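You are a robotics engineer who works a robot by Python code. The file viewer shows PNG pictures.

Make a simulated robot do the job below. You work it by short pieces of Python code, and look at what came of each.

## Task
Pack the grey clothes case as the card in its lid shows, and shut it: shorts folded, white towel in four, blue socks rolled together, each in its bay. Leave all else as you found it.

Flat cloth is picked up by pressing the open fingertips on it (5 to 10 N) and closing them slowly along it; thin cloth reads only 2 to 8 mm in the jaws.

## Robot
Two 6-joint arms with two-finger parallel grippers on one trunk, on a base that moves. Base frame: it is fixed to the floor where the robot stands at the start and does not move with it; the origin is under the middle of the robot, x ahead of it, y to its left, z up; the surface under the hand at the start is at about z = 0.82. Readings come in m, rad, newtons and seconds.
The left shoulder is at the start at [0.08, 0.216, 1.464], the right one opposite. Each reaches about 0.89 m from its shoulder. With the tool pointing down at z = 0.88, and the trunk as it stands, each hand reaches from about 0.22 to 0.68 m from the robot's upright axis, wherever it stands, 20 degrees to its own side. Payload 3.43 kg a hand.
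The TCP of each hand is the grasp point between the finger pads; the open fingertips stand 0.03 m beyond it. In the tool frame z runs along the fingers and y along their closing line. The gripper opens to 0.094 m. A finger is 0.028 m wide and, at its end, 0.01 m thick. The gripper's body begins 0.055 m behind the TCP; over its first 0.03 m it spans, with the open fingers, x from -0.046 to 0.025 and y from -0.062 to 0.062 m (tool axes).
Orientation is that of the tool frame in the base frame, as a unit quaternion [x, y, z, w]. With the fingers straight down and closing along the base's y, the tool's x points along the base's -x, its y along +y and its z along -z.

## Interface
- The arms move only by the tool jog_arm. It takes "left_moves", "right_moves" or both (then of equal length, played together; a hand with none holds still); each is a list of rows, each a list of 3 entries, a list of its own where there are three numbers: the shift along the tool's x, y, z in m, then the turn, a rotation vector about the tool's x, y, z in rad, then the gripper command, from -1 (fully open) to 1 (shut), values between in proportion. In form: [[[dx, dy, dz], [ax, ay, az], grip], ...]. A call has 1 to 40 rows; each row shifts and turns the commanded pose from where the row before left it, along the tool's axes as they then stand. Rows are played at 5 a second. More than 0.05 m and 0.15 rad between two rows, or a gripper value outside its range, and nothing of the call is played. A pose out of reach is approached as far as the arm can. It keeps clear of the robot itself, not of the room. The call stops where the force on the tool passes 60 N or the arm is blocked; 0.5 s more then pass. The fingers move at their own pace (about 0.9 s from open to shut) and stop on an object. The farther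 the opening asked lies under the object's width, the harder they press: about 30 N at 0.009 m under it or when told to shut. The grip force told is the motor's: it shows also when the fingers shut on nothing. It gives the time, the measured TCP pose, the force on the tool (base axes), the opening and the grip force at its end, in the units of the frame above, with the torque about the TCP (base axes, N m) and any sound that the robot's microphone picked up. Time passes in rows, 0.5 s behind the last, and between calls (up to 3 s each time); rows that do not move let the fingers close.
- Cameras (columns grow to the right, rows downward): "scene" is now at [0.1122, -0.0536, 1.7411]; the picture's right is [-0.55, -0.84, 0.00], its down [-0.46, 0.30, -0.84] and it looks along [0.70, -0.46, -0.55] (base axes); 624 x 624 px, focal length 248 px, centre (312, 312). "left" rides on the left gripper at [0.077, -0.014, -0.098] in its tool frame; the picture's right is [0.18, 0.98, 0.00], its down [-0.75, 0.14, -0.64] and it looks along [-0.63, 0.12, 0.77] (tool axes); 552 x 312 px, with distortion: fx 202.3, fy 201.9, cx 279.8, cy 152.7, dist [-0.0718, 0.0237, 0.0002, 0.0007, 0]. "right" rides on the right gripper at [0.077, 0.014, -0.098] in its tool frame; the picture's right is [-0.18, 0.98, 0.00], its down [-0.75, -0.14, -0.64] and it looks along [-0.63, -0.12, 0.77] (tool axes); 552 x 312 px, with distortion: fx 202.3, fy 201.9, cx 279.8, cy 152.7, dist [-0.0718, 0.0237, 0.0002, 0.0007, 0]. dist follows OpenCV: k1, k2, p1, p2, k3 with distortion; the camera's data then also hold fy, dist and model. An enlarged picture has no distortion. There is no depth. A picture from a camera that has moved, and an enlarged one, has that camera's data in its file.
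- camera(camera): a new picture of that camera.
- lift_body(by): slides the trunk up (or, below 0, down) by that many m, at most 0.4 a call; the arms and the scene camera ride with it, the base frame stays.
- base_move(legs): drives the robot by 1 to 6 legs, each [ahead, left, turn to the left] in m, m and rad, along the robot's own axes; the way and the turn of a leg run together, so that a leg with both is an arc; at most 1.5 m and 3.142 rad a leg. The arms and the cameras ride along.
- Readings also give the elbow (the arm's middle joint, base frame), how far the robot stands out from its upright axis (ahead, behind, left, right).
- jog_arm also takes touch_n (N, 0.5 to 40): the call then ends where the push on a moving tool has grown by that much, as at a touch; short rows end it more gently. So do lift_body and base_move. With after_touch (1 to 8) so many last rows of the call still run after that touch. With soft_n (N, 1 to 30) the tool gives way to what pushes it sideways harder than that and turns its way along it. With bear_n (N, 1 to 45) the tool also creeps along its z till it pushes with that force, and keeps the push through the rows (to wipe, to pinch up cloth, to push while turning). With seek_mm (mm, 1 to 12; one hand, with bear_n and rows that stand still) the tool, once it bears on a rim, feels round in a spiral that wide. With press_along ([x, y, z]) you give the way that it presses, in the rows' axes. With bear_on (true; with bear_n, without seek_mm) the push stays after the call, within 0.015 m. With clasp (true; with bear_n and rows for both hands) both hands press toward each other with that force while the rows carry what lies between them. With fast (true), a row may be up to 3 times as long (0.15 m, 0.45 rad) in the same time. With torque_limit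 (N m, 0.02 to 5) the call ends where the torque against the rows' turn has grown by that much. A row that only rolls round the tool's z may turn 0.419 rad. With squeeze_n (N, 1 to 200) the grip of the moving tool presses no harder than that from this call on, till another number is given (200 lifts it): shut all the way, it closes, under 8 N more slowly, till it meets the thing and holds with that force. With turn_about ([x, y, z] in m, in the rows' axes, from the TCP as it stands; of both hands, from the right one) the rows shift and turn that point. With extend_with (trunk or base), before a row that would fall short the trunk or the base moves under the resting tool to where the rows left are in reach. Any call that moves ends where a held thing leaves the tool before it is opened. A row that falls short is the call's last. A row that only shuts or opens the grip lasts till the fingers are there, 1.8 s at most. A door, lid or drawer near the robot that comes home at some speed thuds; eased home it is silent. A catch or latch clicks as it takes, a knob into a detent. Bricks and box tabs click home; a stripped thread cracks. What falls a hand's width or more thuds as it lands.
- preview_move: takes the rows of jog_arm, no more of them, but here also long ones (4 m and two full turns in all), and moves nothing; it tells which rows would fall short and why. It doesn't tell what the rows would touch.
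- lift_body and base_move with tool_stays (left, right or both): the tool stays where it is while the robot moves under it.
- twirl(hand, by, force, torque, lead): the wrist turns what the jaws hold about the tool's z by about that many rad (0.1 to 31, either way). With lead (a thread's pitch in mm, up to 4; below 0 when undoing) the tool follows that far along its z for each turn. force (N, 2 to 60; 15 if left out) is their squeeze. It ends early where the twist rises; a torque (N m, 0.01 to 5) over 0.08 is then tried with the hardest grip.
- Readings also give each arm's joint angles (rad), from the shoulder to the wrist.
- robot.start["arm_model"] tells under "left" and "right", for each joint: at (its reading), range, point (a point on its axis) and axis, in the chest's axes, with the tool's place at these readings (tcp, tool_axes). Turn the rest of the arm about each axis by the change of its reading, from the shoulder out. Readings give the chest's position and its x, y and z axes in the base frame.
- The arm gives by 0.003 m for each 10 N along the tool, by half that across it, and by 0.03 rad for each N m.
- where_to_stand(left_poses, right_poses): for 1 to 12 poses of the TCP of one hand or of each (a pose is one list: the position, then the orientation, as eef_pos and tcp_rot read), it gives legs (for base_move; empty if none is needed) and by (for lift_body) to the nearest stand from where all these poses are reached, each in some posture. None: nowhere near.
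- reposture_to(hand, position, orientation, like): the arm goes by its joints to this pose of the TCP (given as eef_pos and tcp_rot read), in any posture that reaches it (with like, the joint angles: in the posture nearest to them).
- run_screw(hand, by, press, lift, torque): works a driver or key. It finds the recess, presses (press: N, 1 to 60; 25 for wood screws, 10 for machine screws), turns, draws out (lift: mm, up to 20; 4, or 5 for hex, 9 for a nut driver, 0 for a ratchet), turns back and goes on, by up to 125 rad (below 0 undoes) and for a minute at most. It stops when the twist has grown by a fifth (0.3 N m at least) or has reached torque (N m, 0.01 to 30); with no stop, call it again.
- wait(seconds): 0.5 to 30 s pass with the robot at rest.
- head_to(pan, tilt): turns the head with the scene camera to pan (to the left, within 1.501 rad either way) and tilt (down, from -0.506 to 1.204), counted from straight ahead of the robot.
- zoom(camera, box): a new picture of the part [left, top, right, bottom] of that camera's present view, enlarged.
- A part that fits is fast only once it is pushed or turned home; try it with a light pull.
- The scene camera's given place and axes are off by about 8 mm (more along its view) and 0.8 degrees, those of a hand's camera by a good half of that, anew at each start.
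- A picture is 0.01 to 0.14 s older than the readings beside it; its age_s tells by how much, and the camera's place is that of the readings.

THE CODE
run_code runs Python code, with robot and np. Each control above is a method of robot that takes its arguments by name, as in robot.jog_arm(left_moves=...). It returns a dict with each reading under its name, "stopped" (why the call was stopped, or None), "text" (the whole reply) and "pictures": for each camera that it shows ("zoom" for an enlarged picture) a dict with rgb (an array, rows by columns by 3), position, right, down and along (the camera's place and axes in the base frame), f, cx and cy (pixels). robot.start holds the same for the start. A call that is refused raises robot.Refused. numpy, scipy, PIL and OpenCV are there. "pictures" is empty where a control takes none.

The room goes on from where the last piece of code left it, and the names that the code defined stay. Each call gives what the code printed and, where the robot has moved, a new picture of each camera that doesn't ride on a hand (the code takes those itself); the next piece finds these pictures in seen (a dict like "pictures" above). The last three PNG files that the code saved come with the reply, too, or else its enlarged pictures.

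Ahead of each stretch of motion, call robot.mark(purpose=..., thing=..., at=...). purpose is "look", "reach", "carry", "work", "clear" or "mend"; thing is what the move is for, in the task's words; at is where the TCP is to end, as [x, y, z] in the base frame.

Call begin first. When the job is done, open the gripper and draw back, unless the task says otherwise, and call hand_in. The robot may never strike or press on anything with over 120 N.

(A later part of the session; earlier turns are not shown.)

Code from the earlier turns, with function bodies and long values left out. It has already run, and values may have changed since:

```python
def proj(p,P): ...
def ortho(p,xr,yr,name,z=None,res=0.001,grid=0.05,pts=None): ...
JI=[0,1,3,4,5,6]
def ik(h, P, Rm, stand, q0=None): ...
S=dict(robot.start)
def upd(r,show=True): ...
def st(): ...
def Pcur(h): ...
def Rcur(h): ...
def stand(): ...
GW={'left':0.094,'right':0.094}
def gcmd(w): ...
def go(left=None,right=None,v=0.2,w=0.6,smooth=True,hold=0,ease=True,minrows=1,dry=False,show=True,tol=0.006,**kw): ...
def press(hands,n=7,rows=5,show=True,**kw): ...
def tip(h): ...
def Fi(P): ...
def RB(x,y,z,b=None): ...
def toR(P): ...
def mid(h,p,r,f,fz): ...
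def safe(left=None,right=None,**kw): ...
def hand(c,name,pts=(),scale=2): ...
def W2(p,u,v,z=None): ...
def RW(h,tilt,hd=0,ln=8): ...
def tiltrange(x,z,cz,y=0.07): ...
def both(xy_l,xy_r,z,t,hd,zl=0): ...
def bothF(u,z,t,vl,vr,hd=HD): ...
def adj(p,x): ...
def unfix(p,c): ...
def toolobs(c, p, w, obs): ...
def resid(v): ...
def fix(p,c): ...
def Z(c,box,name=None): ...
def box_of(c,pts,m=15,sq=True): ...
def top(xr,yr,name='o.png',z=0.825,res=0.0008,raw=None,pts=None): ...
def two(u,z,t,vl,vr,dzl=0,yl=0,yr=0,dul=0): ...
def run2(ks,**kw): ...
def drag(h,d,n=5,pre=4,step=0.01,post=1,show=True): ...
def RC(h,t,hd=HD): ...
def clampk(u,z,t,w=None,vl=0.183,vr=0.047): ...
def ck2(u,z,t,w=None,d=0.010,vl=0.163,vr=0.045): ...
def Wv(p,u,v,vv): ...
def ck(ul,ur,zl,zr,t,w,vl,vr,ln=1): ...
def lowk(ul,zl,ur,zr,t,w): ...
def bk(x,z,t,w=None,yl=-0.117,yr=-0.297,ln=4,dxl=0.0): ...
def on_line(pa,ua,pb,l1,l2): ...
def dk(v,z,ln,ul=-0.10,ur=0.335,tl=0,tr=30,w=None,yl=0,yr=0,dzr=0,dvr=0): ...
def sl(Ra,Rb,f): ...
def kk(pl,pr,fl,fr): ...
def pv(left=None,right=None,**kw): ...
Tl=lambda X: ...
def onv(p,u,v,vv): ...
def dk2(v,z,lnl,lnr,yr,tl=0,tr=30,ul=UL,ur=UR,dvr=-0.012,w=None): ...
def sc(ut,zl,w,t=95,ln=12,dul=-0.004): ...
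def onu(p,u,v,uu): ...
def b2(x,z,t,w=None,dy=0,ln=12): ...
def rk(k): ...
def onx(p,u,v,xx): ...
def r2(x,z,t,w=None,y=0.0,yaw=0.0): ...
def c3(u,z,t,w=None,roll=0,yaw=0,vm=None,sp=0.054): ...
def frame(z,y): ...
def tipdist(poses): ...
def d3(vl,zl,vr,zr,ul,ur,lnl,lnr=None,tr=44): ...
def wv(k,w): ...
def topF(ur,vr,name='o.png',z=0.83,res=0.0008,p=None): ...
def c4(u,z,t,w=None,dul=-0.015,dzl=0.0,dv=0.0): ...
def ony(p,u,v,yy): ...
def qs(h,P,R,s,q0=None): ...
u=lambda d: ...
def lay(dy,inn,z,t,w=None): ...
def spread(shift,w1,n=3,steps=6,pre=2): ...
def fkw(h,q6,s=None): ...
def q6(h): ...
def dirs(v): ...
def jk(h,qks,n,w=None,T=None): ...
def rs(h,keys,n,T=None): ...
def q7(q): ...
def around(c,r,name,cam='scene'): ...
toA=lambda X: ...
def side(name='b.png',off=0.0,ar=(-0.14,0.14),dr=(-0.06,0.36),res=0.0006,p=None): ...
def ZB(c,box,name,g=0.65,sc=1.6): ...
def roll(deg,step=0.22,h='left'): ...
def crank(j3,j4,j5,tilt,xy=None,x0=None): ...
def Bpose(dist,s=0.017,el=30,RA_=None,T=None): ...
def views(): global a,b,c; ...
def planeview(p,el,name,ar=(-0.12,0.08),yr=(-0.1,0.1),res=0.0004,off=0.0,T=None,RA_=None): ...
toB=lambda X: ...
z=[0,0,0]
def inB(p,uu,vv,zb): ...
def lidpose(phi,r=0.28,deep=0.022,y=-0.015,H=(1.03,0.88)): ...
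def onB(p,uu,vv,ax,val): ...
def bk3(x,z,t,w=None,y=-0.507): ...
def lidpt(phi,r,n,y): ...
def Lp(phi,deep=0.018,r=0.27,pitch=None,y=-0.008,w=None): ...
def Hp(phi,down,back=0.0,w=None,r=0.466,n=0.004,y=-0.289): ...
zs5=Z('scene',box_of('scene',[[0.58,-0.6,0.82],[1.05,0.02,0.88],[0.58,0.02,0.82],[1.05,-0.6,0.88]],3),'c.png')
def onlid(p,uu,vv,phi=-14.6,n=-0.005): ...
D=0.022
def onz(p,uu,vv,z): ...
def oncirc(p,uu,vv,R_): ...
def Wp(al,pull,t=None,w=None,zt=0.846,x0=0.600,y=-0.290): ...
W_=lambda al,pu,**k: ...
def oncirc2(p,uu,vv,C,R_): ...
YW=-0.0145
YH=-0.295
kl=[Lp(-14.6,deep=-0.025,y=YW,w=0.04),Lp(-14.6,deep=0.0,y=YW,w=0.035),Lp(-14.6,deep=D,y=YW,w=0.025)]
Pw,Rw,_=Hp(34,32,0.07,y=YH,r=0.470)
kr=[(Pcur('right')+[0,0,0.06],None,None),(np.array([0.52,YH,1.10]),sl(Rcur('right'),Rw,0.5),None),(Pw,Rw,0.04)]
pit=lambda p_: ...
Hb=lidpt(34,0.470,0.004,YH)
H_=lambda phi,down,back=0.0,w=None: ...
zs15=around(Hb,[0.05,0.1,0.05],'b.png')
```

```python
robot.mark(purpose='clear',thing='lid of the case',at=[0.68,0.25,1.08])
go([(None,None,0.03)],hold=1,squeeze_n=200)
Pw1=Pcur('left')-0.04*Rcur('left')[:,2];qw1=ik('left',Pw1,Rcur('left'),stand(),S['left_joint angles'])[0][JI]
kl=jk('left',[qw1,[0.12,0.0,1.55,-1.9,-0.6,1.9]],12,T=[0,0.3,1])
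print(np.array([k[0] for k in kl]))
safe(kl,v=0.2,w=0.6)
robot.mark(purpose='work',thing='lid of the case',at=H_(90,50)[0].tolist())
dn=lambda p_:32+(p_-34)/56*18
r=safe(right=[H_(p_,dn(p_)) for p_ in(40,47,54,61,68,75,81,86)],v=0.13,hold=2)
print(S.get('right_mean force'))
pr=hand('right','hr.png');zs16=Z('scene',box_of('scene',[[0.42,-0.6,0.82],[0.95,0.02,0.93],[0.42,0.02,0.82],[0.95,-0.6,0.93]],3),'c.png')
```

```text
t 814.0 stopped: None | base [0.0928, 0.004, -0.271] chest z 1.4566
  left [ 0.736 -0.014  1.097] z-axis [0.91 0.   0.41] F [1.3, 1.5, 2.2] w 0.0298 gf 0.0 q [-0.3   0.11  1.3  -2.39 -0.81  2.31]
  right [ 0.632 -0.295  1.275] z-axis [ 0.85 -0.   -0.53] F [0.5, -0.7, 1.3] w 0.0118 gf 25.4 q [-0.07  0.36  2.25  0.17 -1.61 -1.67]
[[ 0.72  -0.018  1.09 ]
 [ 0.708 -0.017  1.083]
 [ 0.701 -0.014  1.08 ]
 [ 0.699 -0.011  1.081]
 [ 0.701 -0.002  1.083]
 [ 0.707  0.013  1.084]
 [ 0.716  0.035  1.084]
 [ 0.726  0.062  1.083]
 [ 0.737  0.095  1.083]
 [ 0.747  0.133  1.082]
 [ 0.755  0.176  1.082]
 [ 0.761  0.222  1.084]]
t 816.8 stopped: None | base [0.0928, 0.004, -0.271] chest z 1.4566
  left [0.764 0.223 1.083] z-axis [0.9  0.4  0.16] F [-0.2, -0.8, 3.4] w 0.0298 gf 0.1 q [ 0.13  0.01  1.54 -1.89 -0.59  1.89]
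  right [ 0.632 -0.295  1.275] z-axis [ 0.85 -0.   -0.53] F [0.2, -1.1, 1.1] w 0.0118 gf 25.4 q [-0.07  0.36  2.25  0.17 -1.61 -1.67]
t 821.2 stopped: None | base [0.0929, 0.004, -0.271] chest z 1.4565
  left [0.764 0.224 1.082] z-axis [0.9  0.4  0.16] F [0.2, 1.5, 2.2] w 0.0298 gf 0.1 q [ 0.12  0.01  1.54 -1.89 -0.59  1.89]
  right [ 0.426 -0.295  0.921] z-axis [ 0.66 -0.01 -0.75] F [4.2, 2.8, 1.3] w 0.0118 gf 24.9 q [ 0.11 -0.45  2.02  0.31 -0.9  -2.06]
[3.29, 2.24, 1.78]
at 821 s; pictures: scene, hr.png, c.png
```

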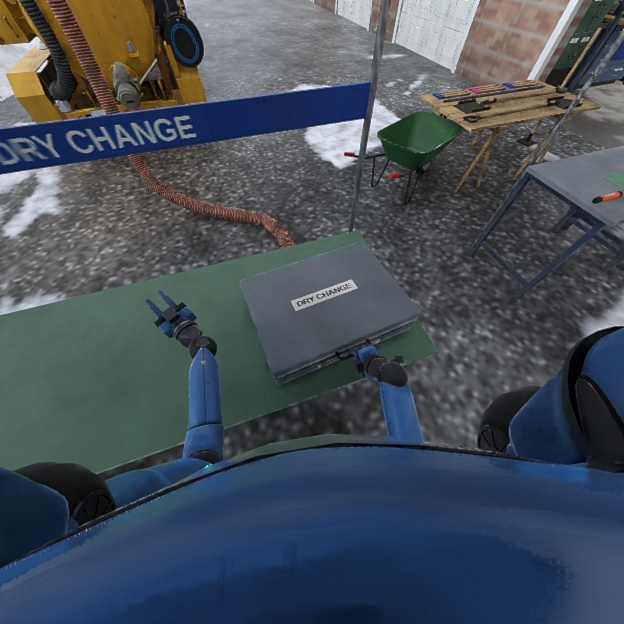

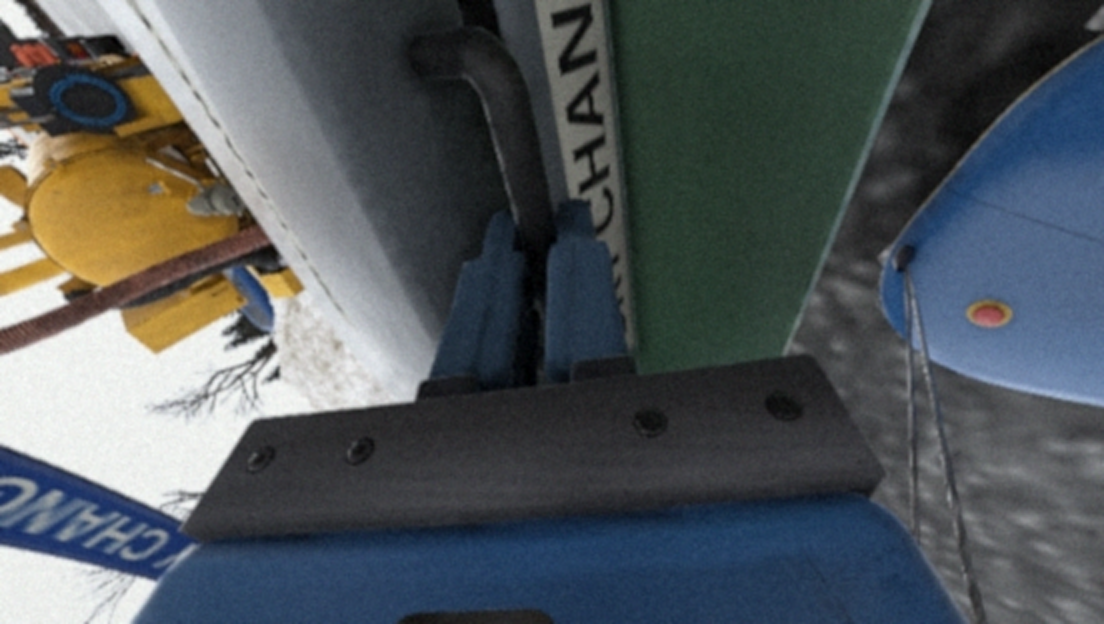

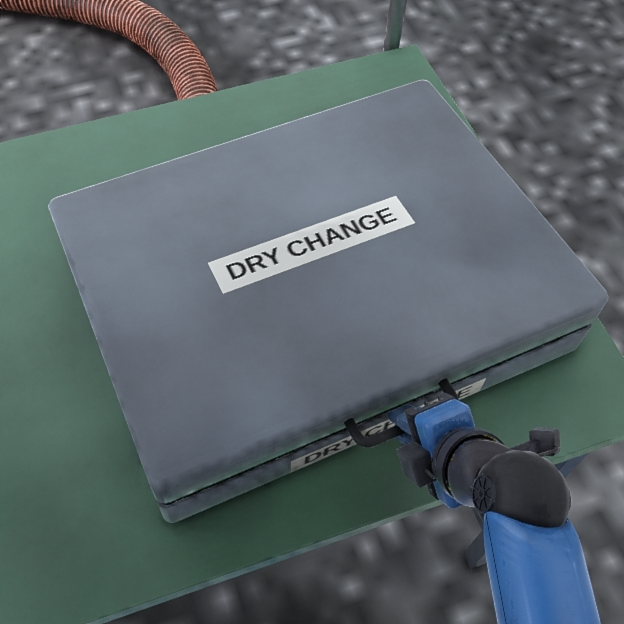

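```python
r=safe(right=[H_(89,50),H_(92,50)],v=0.02,touch_n=12,hold=1)
print(r['text'][-300:])
pr=hand('right','hr.png');zs16=Z('scene',box_of('scene',[[0.42,-0.6,0.82],[0.95,0.02,0.93],[0.42,0.02,0.82],[0.95,-0.6,0.93]],3),'c.png')
b=around([0.47,-0.06,0.87],[0.04,0.06,0.04],'b.png')
```

```text
t 823.5 stopped: stopped in row 9 (right hand): the force on the tool changed by as much as was asked; the commanded pose now lies on the row's line, as far along as the tool got | base [0.0929, 0.004, -0.271] chest z 1.4564
  left [0.764 0.224 1.082] z-axis [0.9  0.4  0.16] F [0.2, 2.0, 1.1] w 0.0298 gf 0.0 q [ 0.12  0.01  1.54 -1.89 -0.59  1.89]
  right [ 0.425 -0.295  0.906] z-axis [ 0.65 -0.   -0.76] F [5.2, 0.0, 0.9] w 0.0118 gf 25.0 q [ 0.12 -0.44  1.96  0.33 -0.87 -2.09]
.092, 0.007, 1.4564]
chest axes: [[0.9637, -0.2672, 0.0002], [0.2672, 0.9637, -0.0006], [0.0, 0.0006, 1.0]]
head pan, tilt: [-0.15, 1.002]
stopped in row 9 (right hand): the force on the tool changed by as much as was asked; the commanded pose now lies on the row's line, as far along as the tool got
at 823 s; pictures: scene, hr.png, c.png, b.png
```

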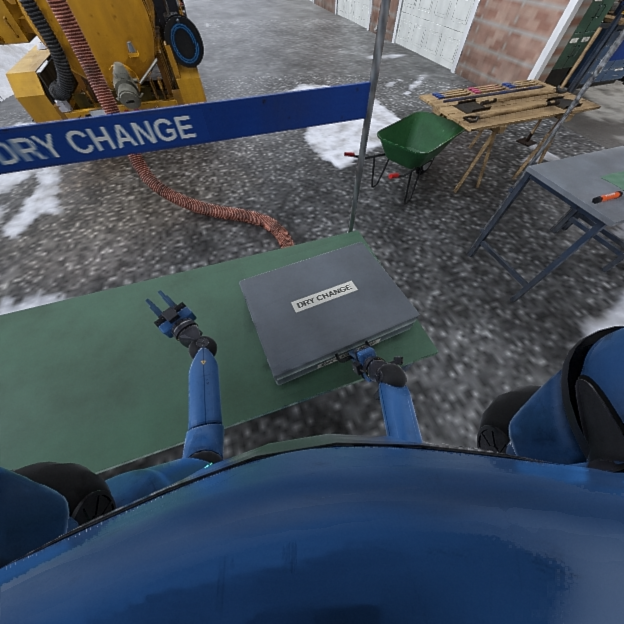

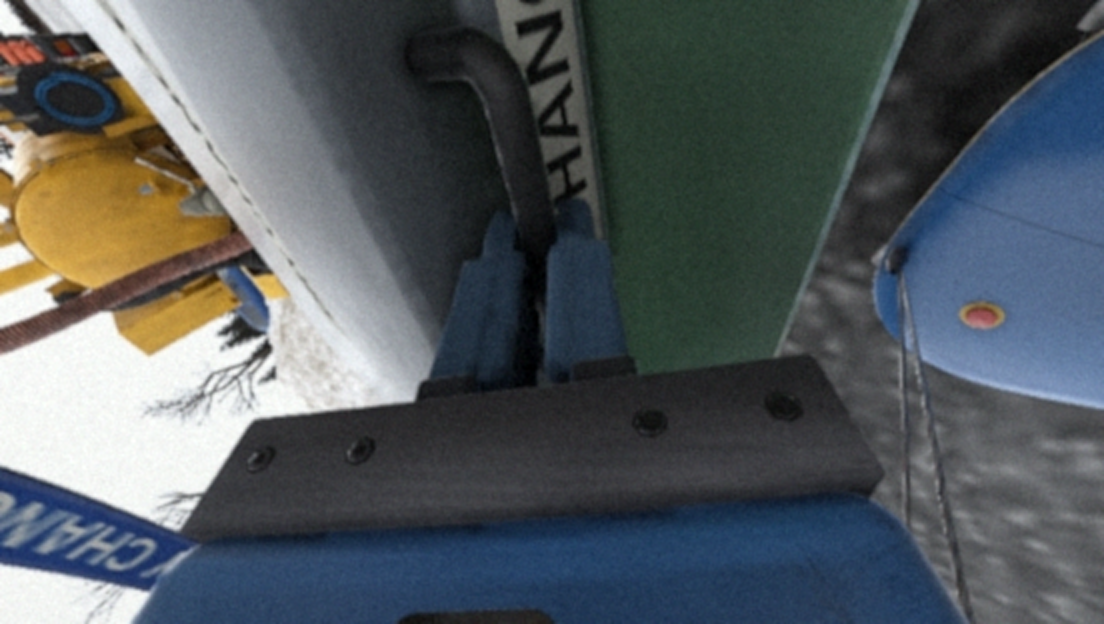

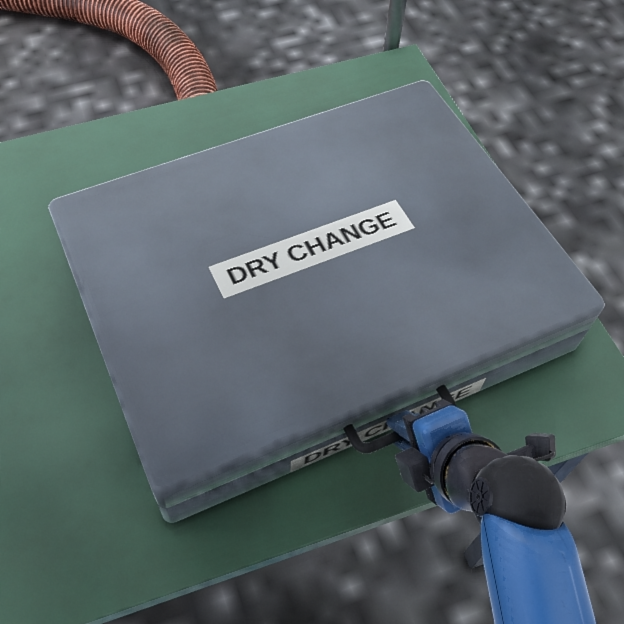

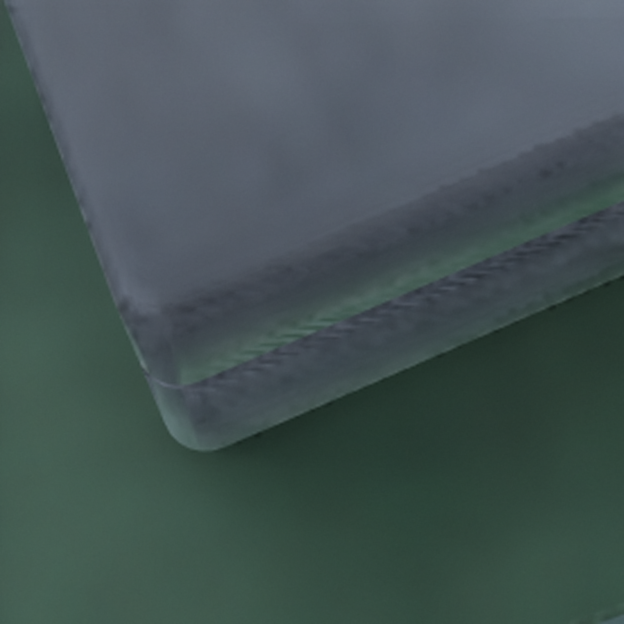

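```python
print([l for l in r['text'].split('\n') if 'sound' in l.lower() or 'click' in l.lower()])
z0=Pcur('right').copy()
r=safe(right=[(z0+[0,0,-0.012],None,None)],v=0.01,touch_n=28,hold=1)
print(Pcur('right')-z0,[l for l in r['text'].split('\n') if 'sound' in l.lower() or 'click' in l.lower()])
b=around([0.47,-0.06,0.87],[0.04,0.06,0.04],'b.png');c=around([0.47,-0.54,0.87],[0.04,0.06,0.04],'c.png')
```

```text
[]
t 825.3 stopped: None | base [0.0928, 0.004, -0.271] chest z 1.4567
  left [0.762 0.225 1.082] z-axis [0.9  0.4  0.16] F [0.4, 0.6, 2.2] w 0.0298 gf 0.0 q [ 0.12  0.01  1.54 -1.9  -0.59  1.89]
  right [ 0.425 -0.295  0.905] z-axis [ 0.66 -0.   -0.75] F [3.7, 3.2, 28.4] w 0.0118 gf 25.3 q [ 0.12 -0.44  1.96  0.34 -0.86 -2.1 ]
[-0.  0. -0.] []
at 825 s; pictures: scene, b.png, c.png
```

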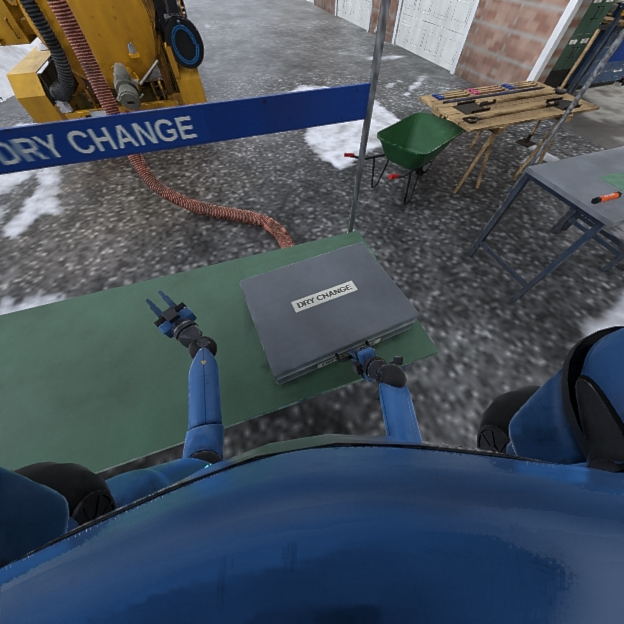

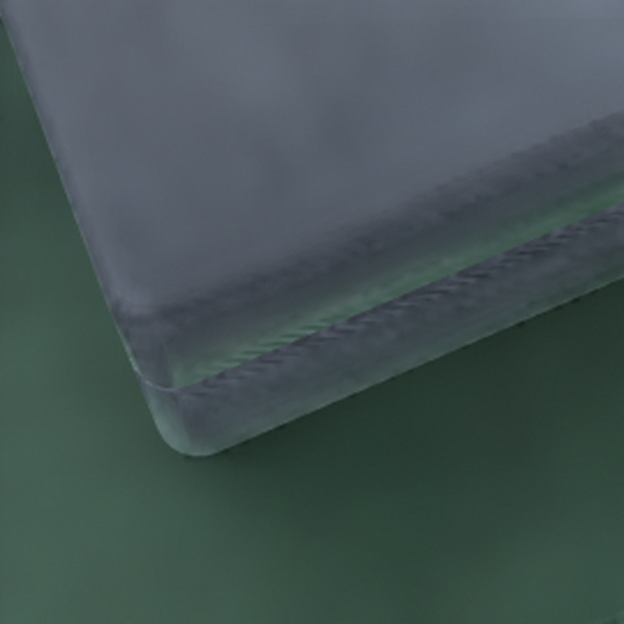

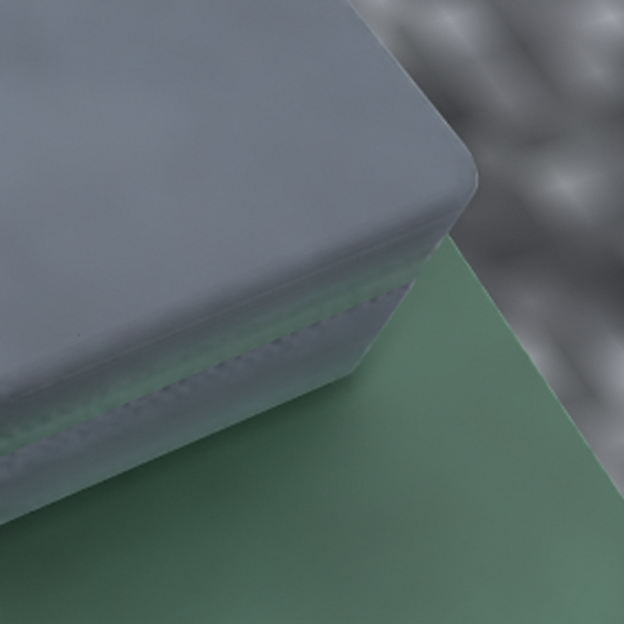

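```python
try:
    st()
except Exception as e: print(e)
print(Pcur('right'),Rcur('right'))
p=robot.camera(camera='scene')['pictures']['scene']
from PIL import Image
Image.fromarray(p['rgb']).resize((936,936)).save('s.png')
```

```text
t 825.3 stopped: None | base [0.0928, 0.004, -0.271] chest z 1.4567
  left [0.762 0.225 1.082] z-axis [0.9  0.4  0.16] F [0.4, 0.6, 2.2] w 0.0298 gf 0.0 q [ 0.12  0.01  1.54 -1.9  -0.59  1.89]
  right [ 0.425 -0.295  0.905] z-axis [ 0.66 -0.   -0.75] F [3.7, 3.2, 28.4] w 0.0118 gf 25.3 q [ 0.12 -0.44  1.96  0.34 -0.86 -2.1 ]
[ 0.425 -0.295  0.905] [[ 0.001 -0.748  0.664]
 [-1.    -0.005 -0.004]
 [ 0.006 -0.664 -0.748]]
at 825 s; pictures: s.png
```

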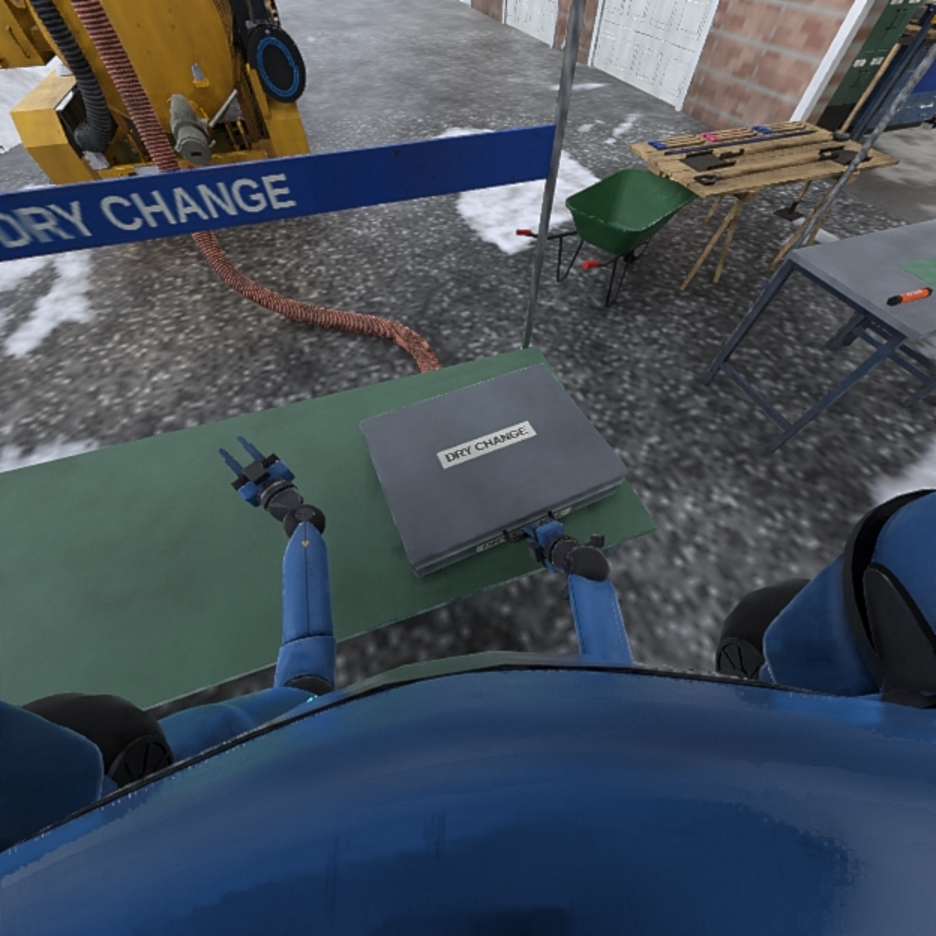

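```python
print(GW)
P=Pcur('right');R=Rcur('right')
keys=[(P+np.array([0,0,0.008]),R,None),(P+np.array([0.126,0.006,0.008]),R,None)]
go(right=keys,v=0.05,smooth=False,dry=True)
p0=top((0.38,1.12),(-0.72,0.12),'o.png',z=0.93,res=0.001)
ph=robot.camera(camera='right')['pictures']['right'];Image.fromarray(ph['rgb']).resize((1104,624)).save('h.png')
```

```text
{'left': np.float64(0.03), 'right': np.float64(0.0)}
right rows 16 max err 0.000 at 0 min elbow z 1.09 max dq 0.03 end q [-0.06 -0.13  1.73  0.17 -0.9  -1.84]
min arm gap 0.43 at 1
every row is in reach
at 825 s; pictures: scene, o.png, h.png
```

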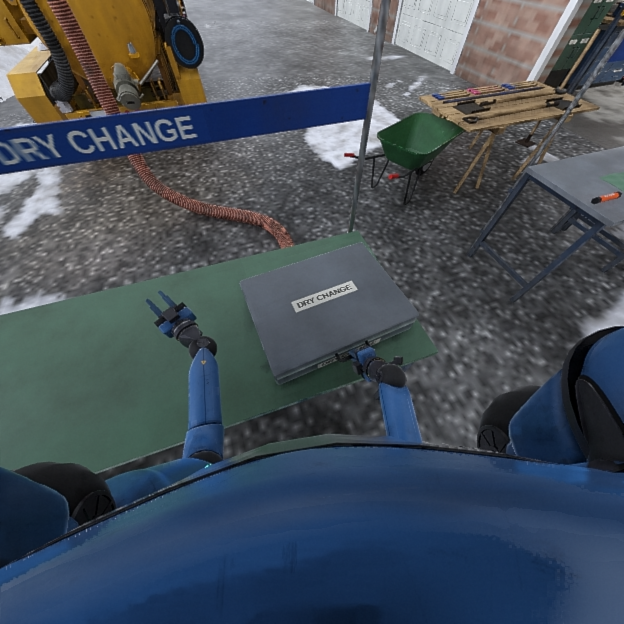

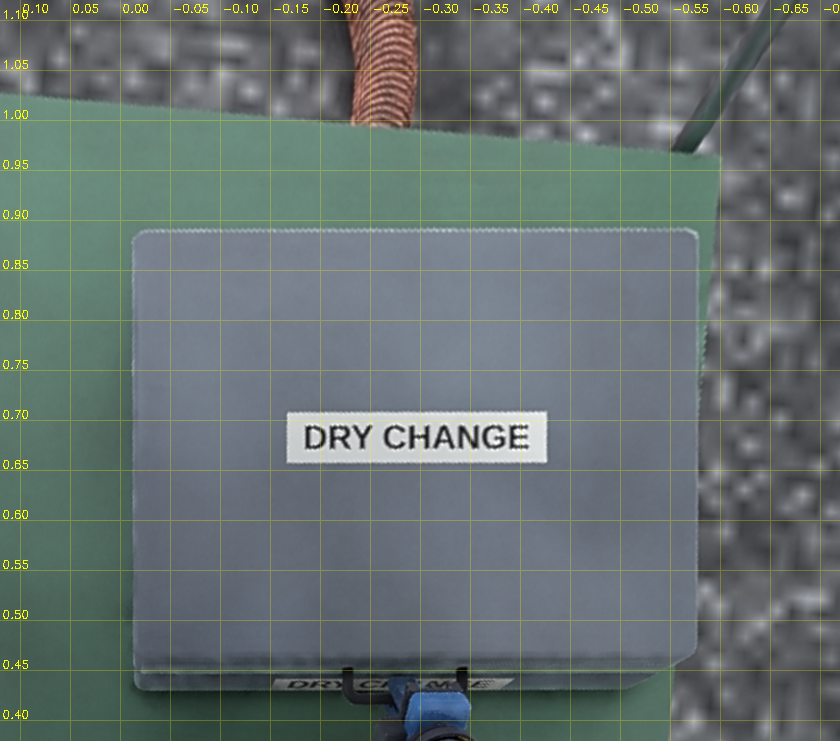

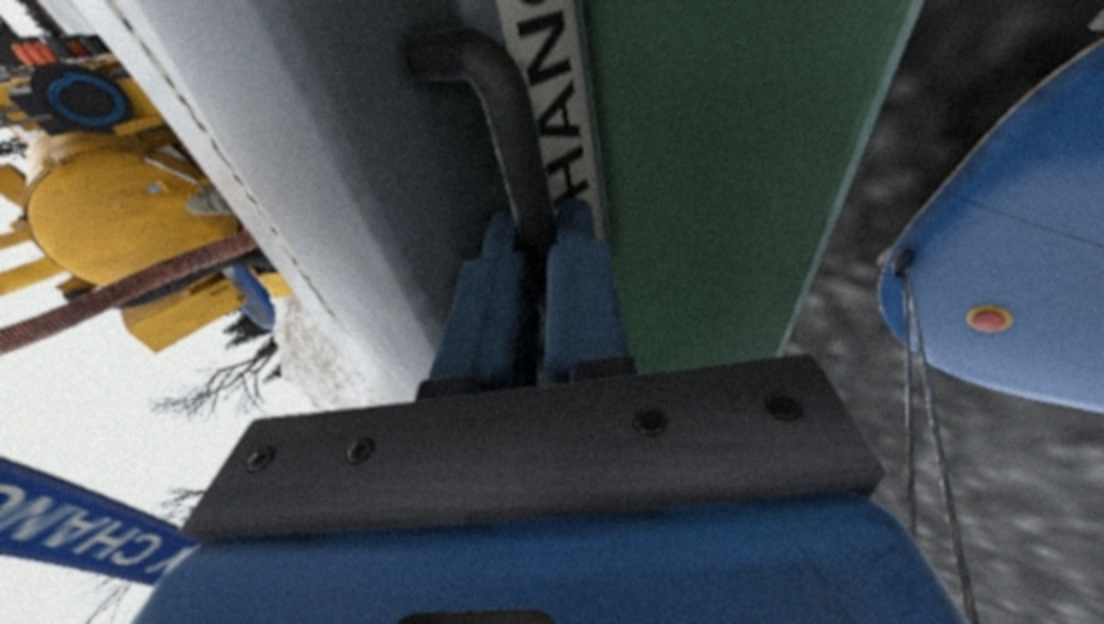

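```python
P=Pcur('right');R=Rcur('right')
robot.mark(purpose="carry",thing="grey clothes case",at=(P+np.array([0.129,0.005,0.003])).tolist())
keys=[(P+np.array([0.003,0,0.008]),R,None),(P+np.array([0.128,0.005,0.009]),R,None)]
r=safe(right=keys,v=0.05,smooth=False,hold=2)
print(r['text'][:900])
p1=top((0.45,1.15),(-0.72,0.12),'o.png',z=0.93,res=0.001)
ph=robot.camera(camera='right')['pictures']['right'];Image.fromarray(ph['rgb']).resize((1104,624)).save('h.png')
```

```text
t 828.8 stopped: None | base [0.0928, 0.004, -0.271] chest z 1.4566
  left [0.762 0.224 1.083] z-axis [0.9  0.4  0.16] F [1.3, 0.7, 2.7] w 0.0298 gf 0.0 q [ 0.12  0.01  1.54 -1.89 -0.59  1.89]
  right [ 0.547 -0.291  0.905] z-axis [ 0.65 -0.   -0.76] F [-7.6, -0.6, 12.4] w 0.0118 gf 25.7 q [-0.05 -0.12  1.7   0.18 -0.9  -1.85]
clock: 828.8
left_eef_pos: [0.7619, 0.2236, 1.0834]
left_tcp_rot: [-0.146, 0.632, 0.143, 0.748]
left_force: [1.3, 0.7, 2.7]
left_mean force: [1.34, 0.69, 2.71]
left_torque: [-0.1, 0.65, -0.22]
left_grip_width: 0.0298
left_grip_force: 0.0
left_joint angles: [0.124, 0.007, 0.0, 1.541, -1.894, -0.59, 1.892]
left_elbow: [0.266, 0.187, 1.095]
right_eef_pos: [0.5474, -0.2914, 0.9054]
right_tcp_rot: [-0.662, 0.665, -0.245, 0.244]
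right_force: [-7.6, -0.6, 12.4]
right_mean force: [-7.15, -0.79, 12.48]
right_torque: [0.16, -0.15, -0.2]
right_grip_width: 0.0118
right_grip_force: 25.7
right_joint angles: [-0.051, -0.117, 0.0, 1.703, 0.178, -0.901, -1.847]
right_elbow: [0.106, -0.222, 1.093]
right joints allow a turn about the tool's z of: [4.712, -1.047]
trunk travel left (down, up): [-0.788, 0.052]
robot x, y, heading: [0.0928, 0.004, -0.271]
stands out: [0.63, 0.39, 0.43, 0.32]
chest position: [0
at 829 s; pictures: scene, o.png, h.png
```

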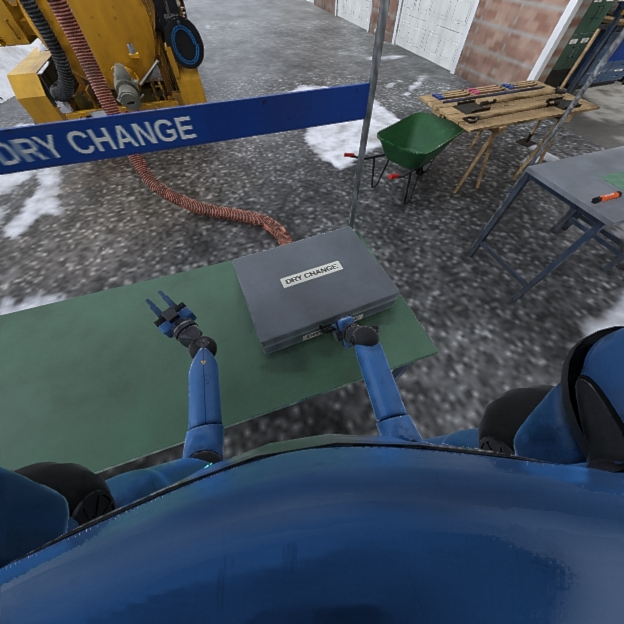

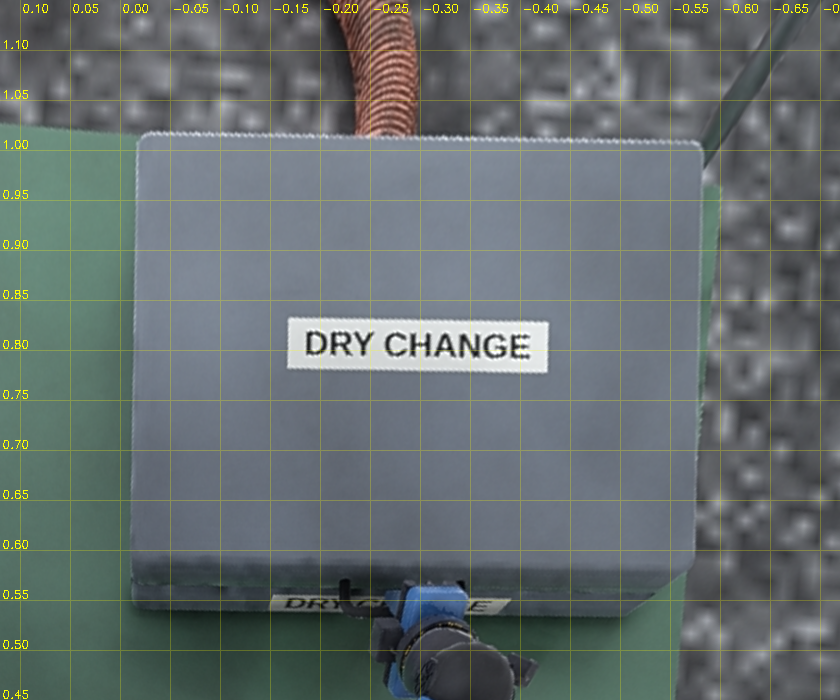

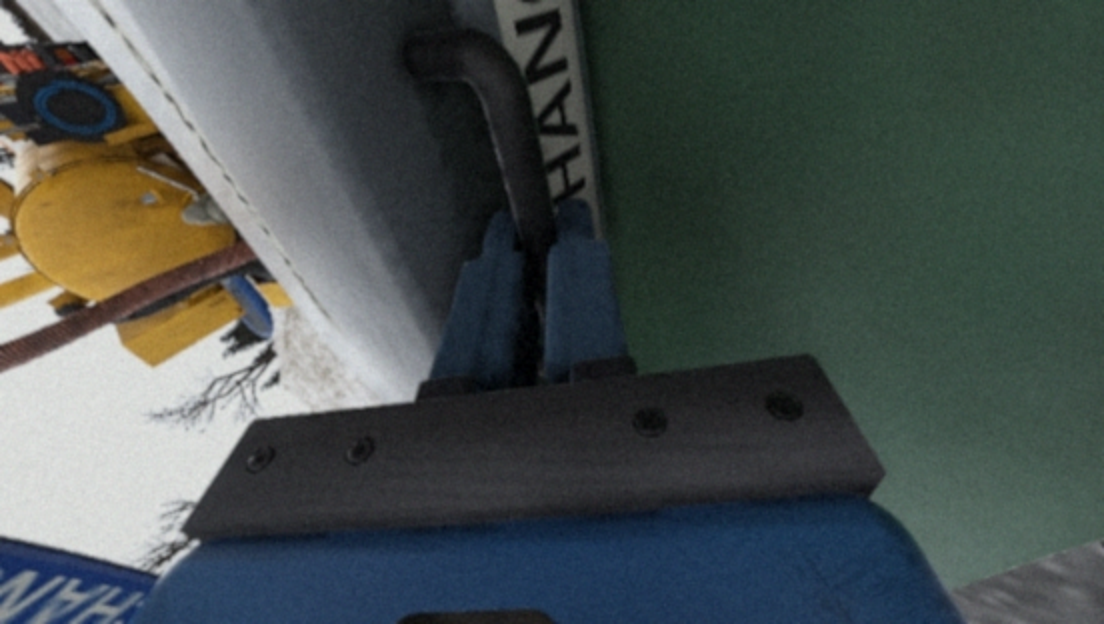

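```python
P=Pcur('right');R=Rcur('right');z=R[:,2]
Pend=P-z*0.07+np.array([-0.07,0,0.07])
robot.mark(purpose="clear",thing="grey clothes case",at=Pend.tolist())
r=go(right=[(P+np.array([-0.002,0,0.004]),R,0.028)],hold=2,squeeze_n=200)
print(S['right_grip_width'],S['right_force'])
if S['right_grip_width']>0.02 and np.linalg.norm(S['right_force'])<8:
    P=Pcur('right');R=Rcur('right');z=R[:,2]
    r=safe(right=[(P-z*0.05,R,0.028),(Pend,R,0.094)],left=[(Pcur('left'),Rcur('left'),0.03),(Pcur('left'),Rcur('left'),0.094)],v=0.15,hold=1)
p2=top((0.45,1.15),(-0.72,0.12),'o.png',z=0.93,res=0.001)
ph=robot.camera(camera='right')['pictures']['right'];Image.fromarray(ph['rgb']).resize((1104,624)).save('h.png')
pz=around([0.6,-0.29,0.88],[0.05,0.33,0.07],'f.png')
```

```text
t 830.0 stopped: None | base [0.0928, 0.004, -0.271] chest z 1.4566
  left [0.764 0.223 1.082] z-axis [0.9  0.4  0.16] F [0.8, 3.4, 2.0] w 0.0298 gf 0.1 q [ 0.12  0.01  1.54 -1.89 -0.59  1.89]
  right [ 0.549 -0.291  0.903] z-axis [ 0.64 -0.   -0.76] F [0.6, 0.2, -1.5] w 0.0275 gf 0.1 q [-0.05 -0.12  1.7   0.18 -0.91 -1.84]
0.0275 [0.6, 0.2, -1.5]
t 832.5 stopped: None | base [0.0928, 0.004, -0.271] chest z 1.4565
  left [0.764 0.223 1.082] z-axis [0.9  0.4  0.16] F [-0.7, 0.9, 1.2] w 0.0941 gf 0.0 q [ 0.13  0.    1.54 -1.89 -0.59  1.89]
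  right [ 0.43  -0.292  1.028] z-axis [ 0.64  0.   -0.76] F [2.0, -2.0, -0.9] w 0.0941 gf 0.1 q [ 0.09 -0.41  2.34  0.24 -1.26 -1.92]
at 833 s; pictures: scene, o.png, h.png, f.png
```

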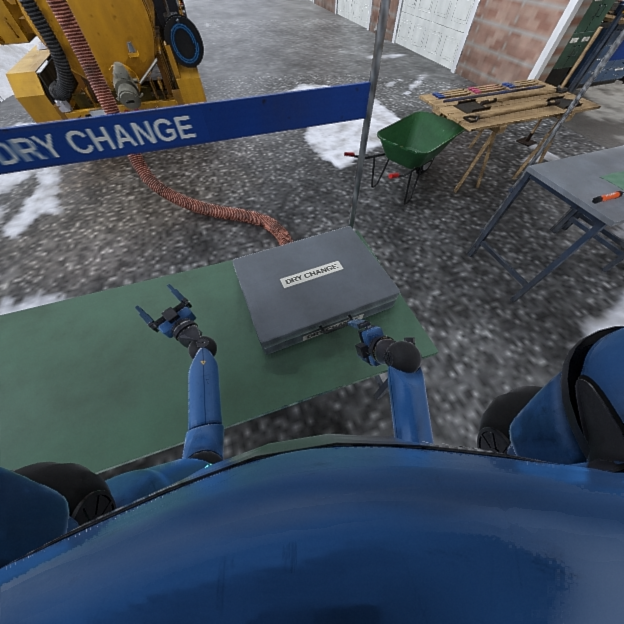

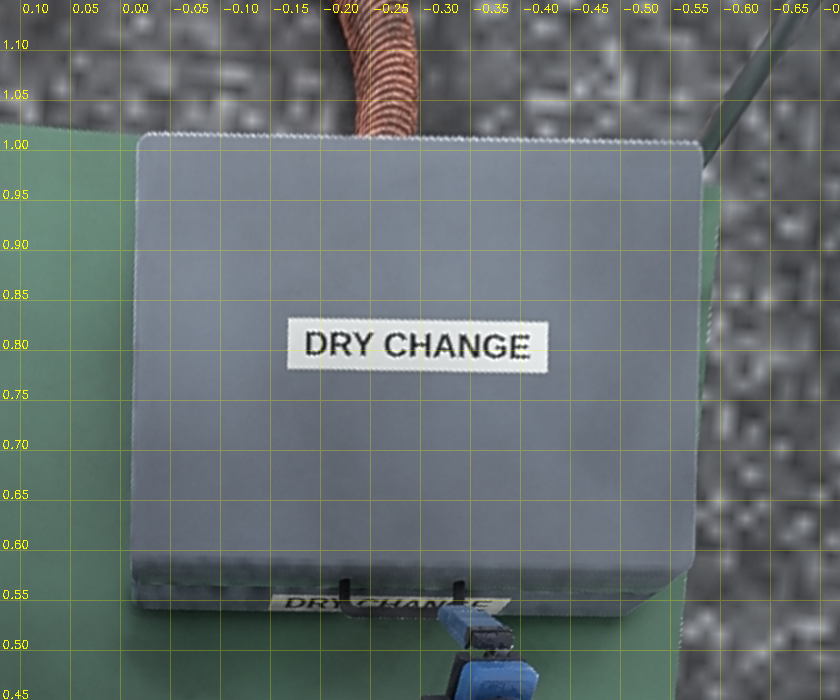

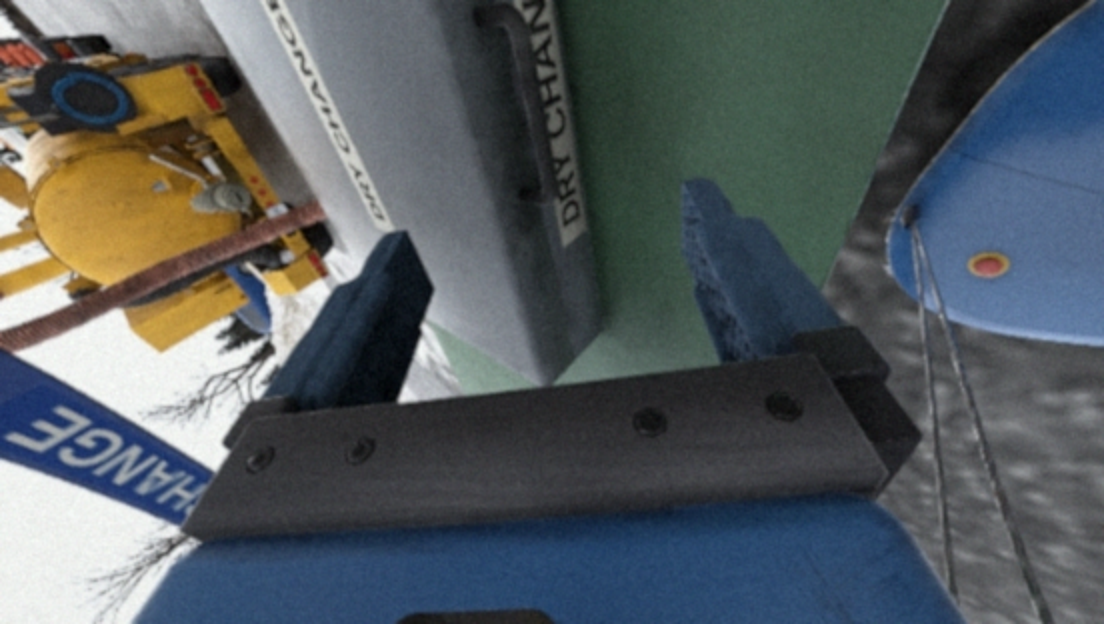

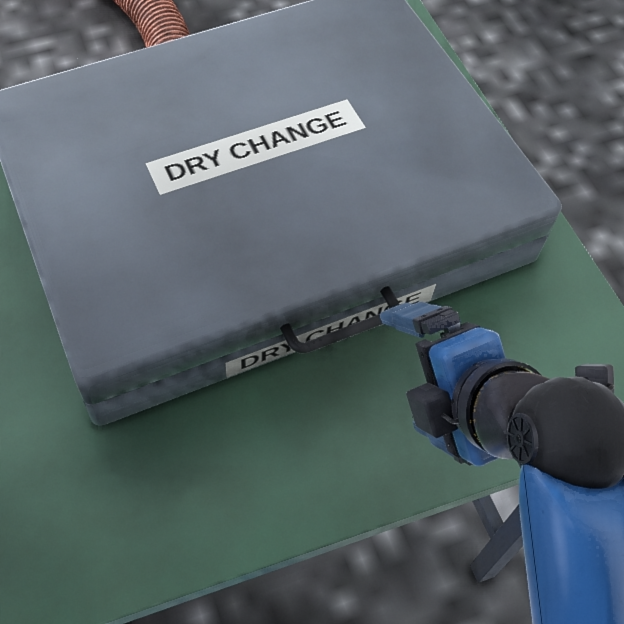

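```python
a=ortho(zs5,(0.50,1.10),(-0.68,0.08),'a.png',z=0.82,res=0.001)
b=ortho(p2,(0.50,1.10),(-0.68,0.08),'b.png',z=0.82,res=0.001)
im=np.hstack([np.array(Image.open('a.png')),np.array(Image.open('b.png'))]);Image.fromarray(im).save('cmp.png')
pl=ZB('scene',box_of('scene',[[0.55,0.03,0.81],[0.68,-0.12,0.95],[0.55,-0.12,0.81],[0.68,0.03,0.95]],1),'l.png')
pr=ZB('scene',box_of('scene',[[0.55,-0.46,0.81],[0.68,-0.62,0.95],[0.55,-0.62,0.81],[0.68,-0.46,0.95]],1),'r.png')
```

```text
at 833 s; pictures: cmp.png, l.png, r.png
```

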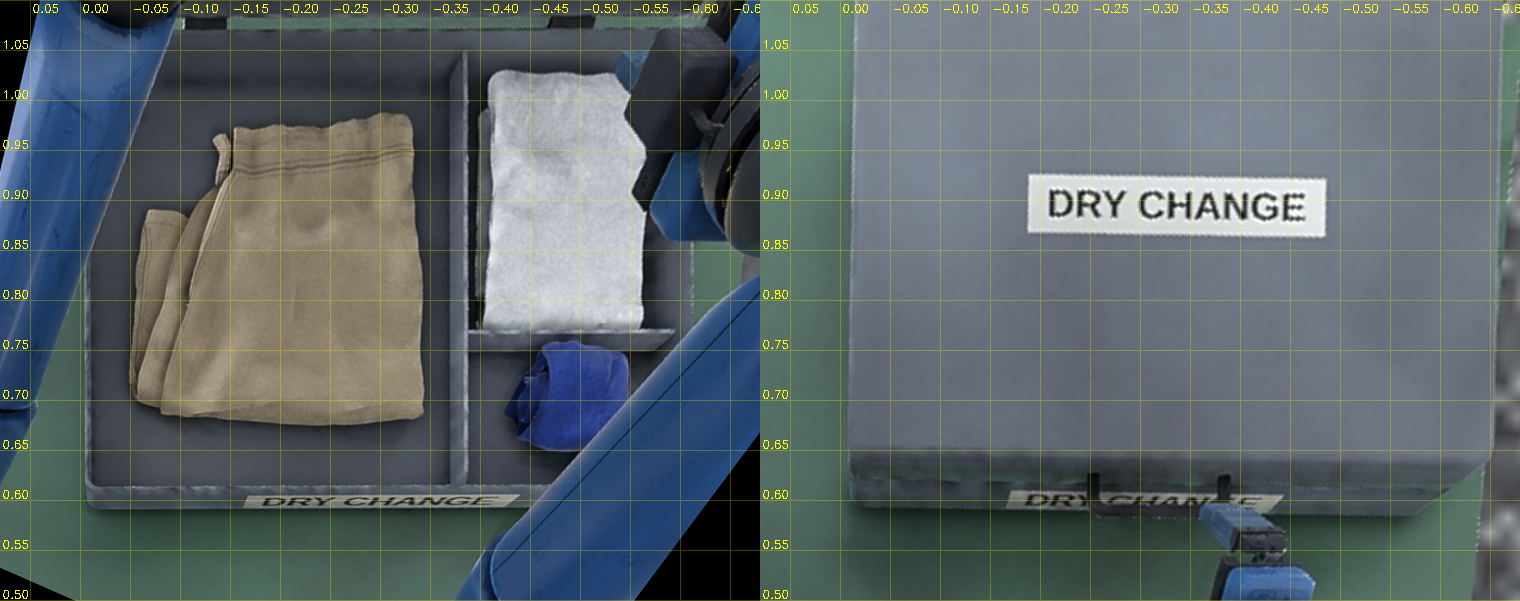

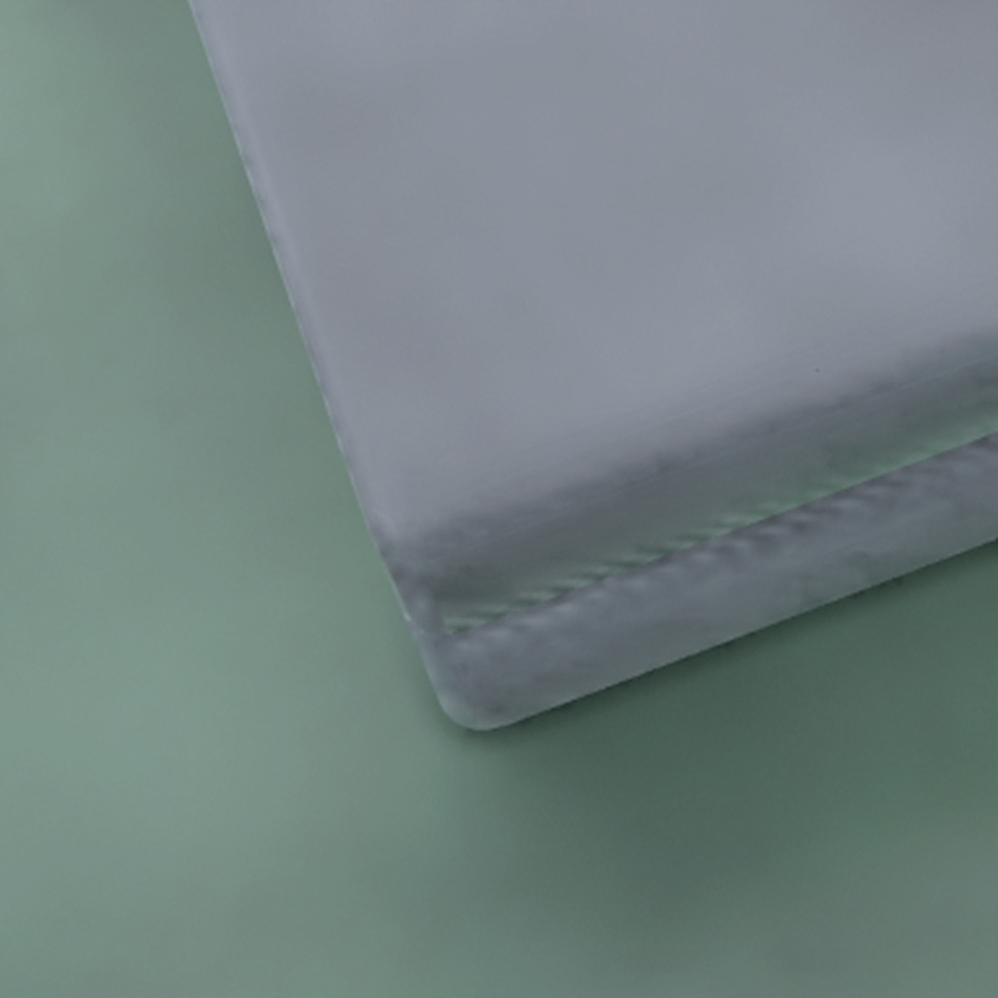

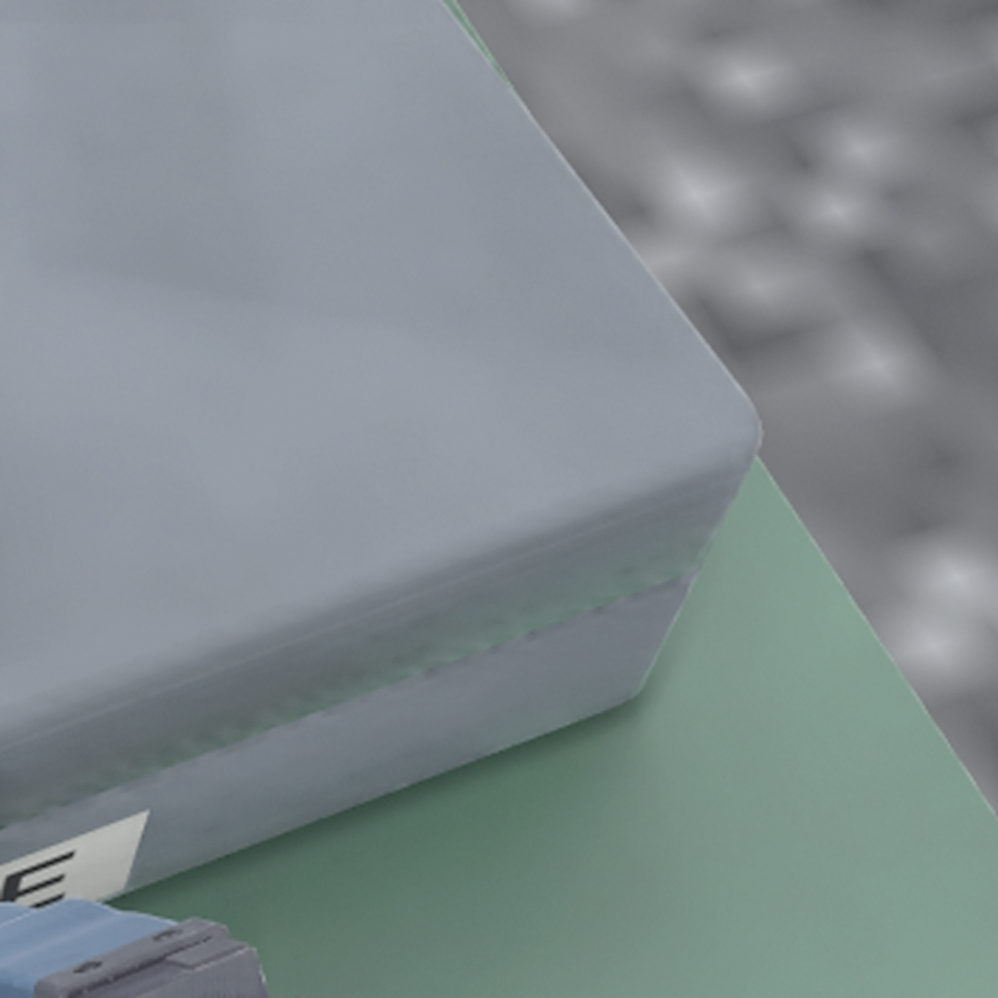

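Request:
hand_in()

```text
Handed in.
```

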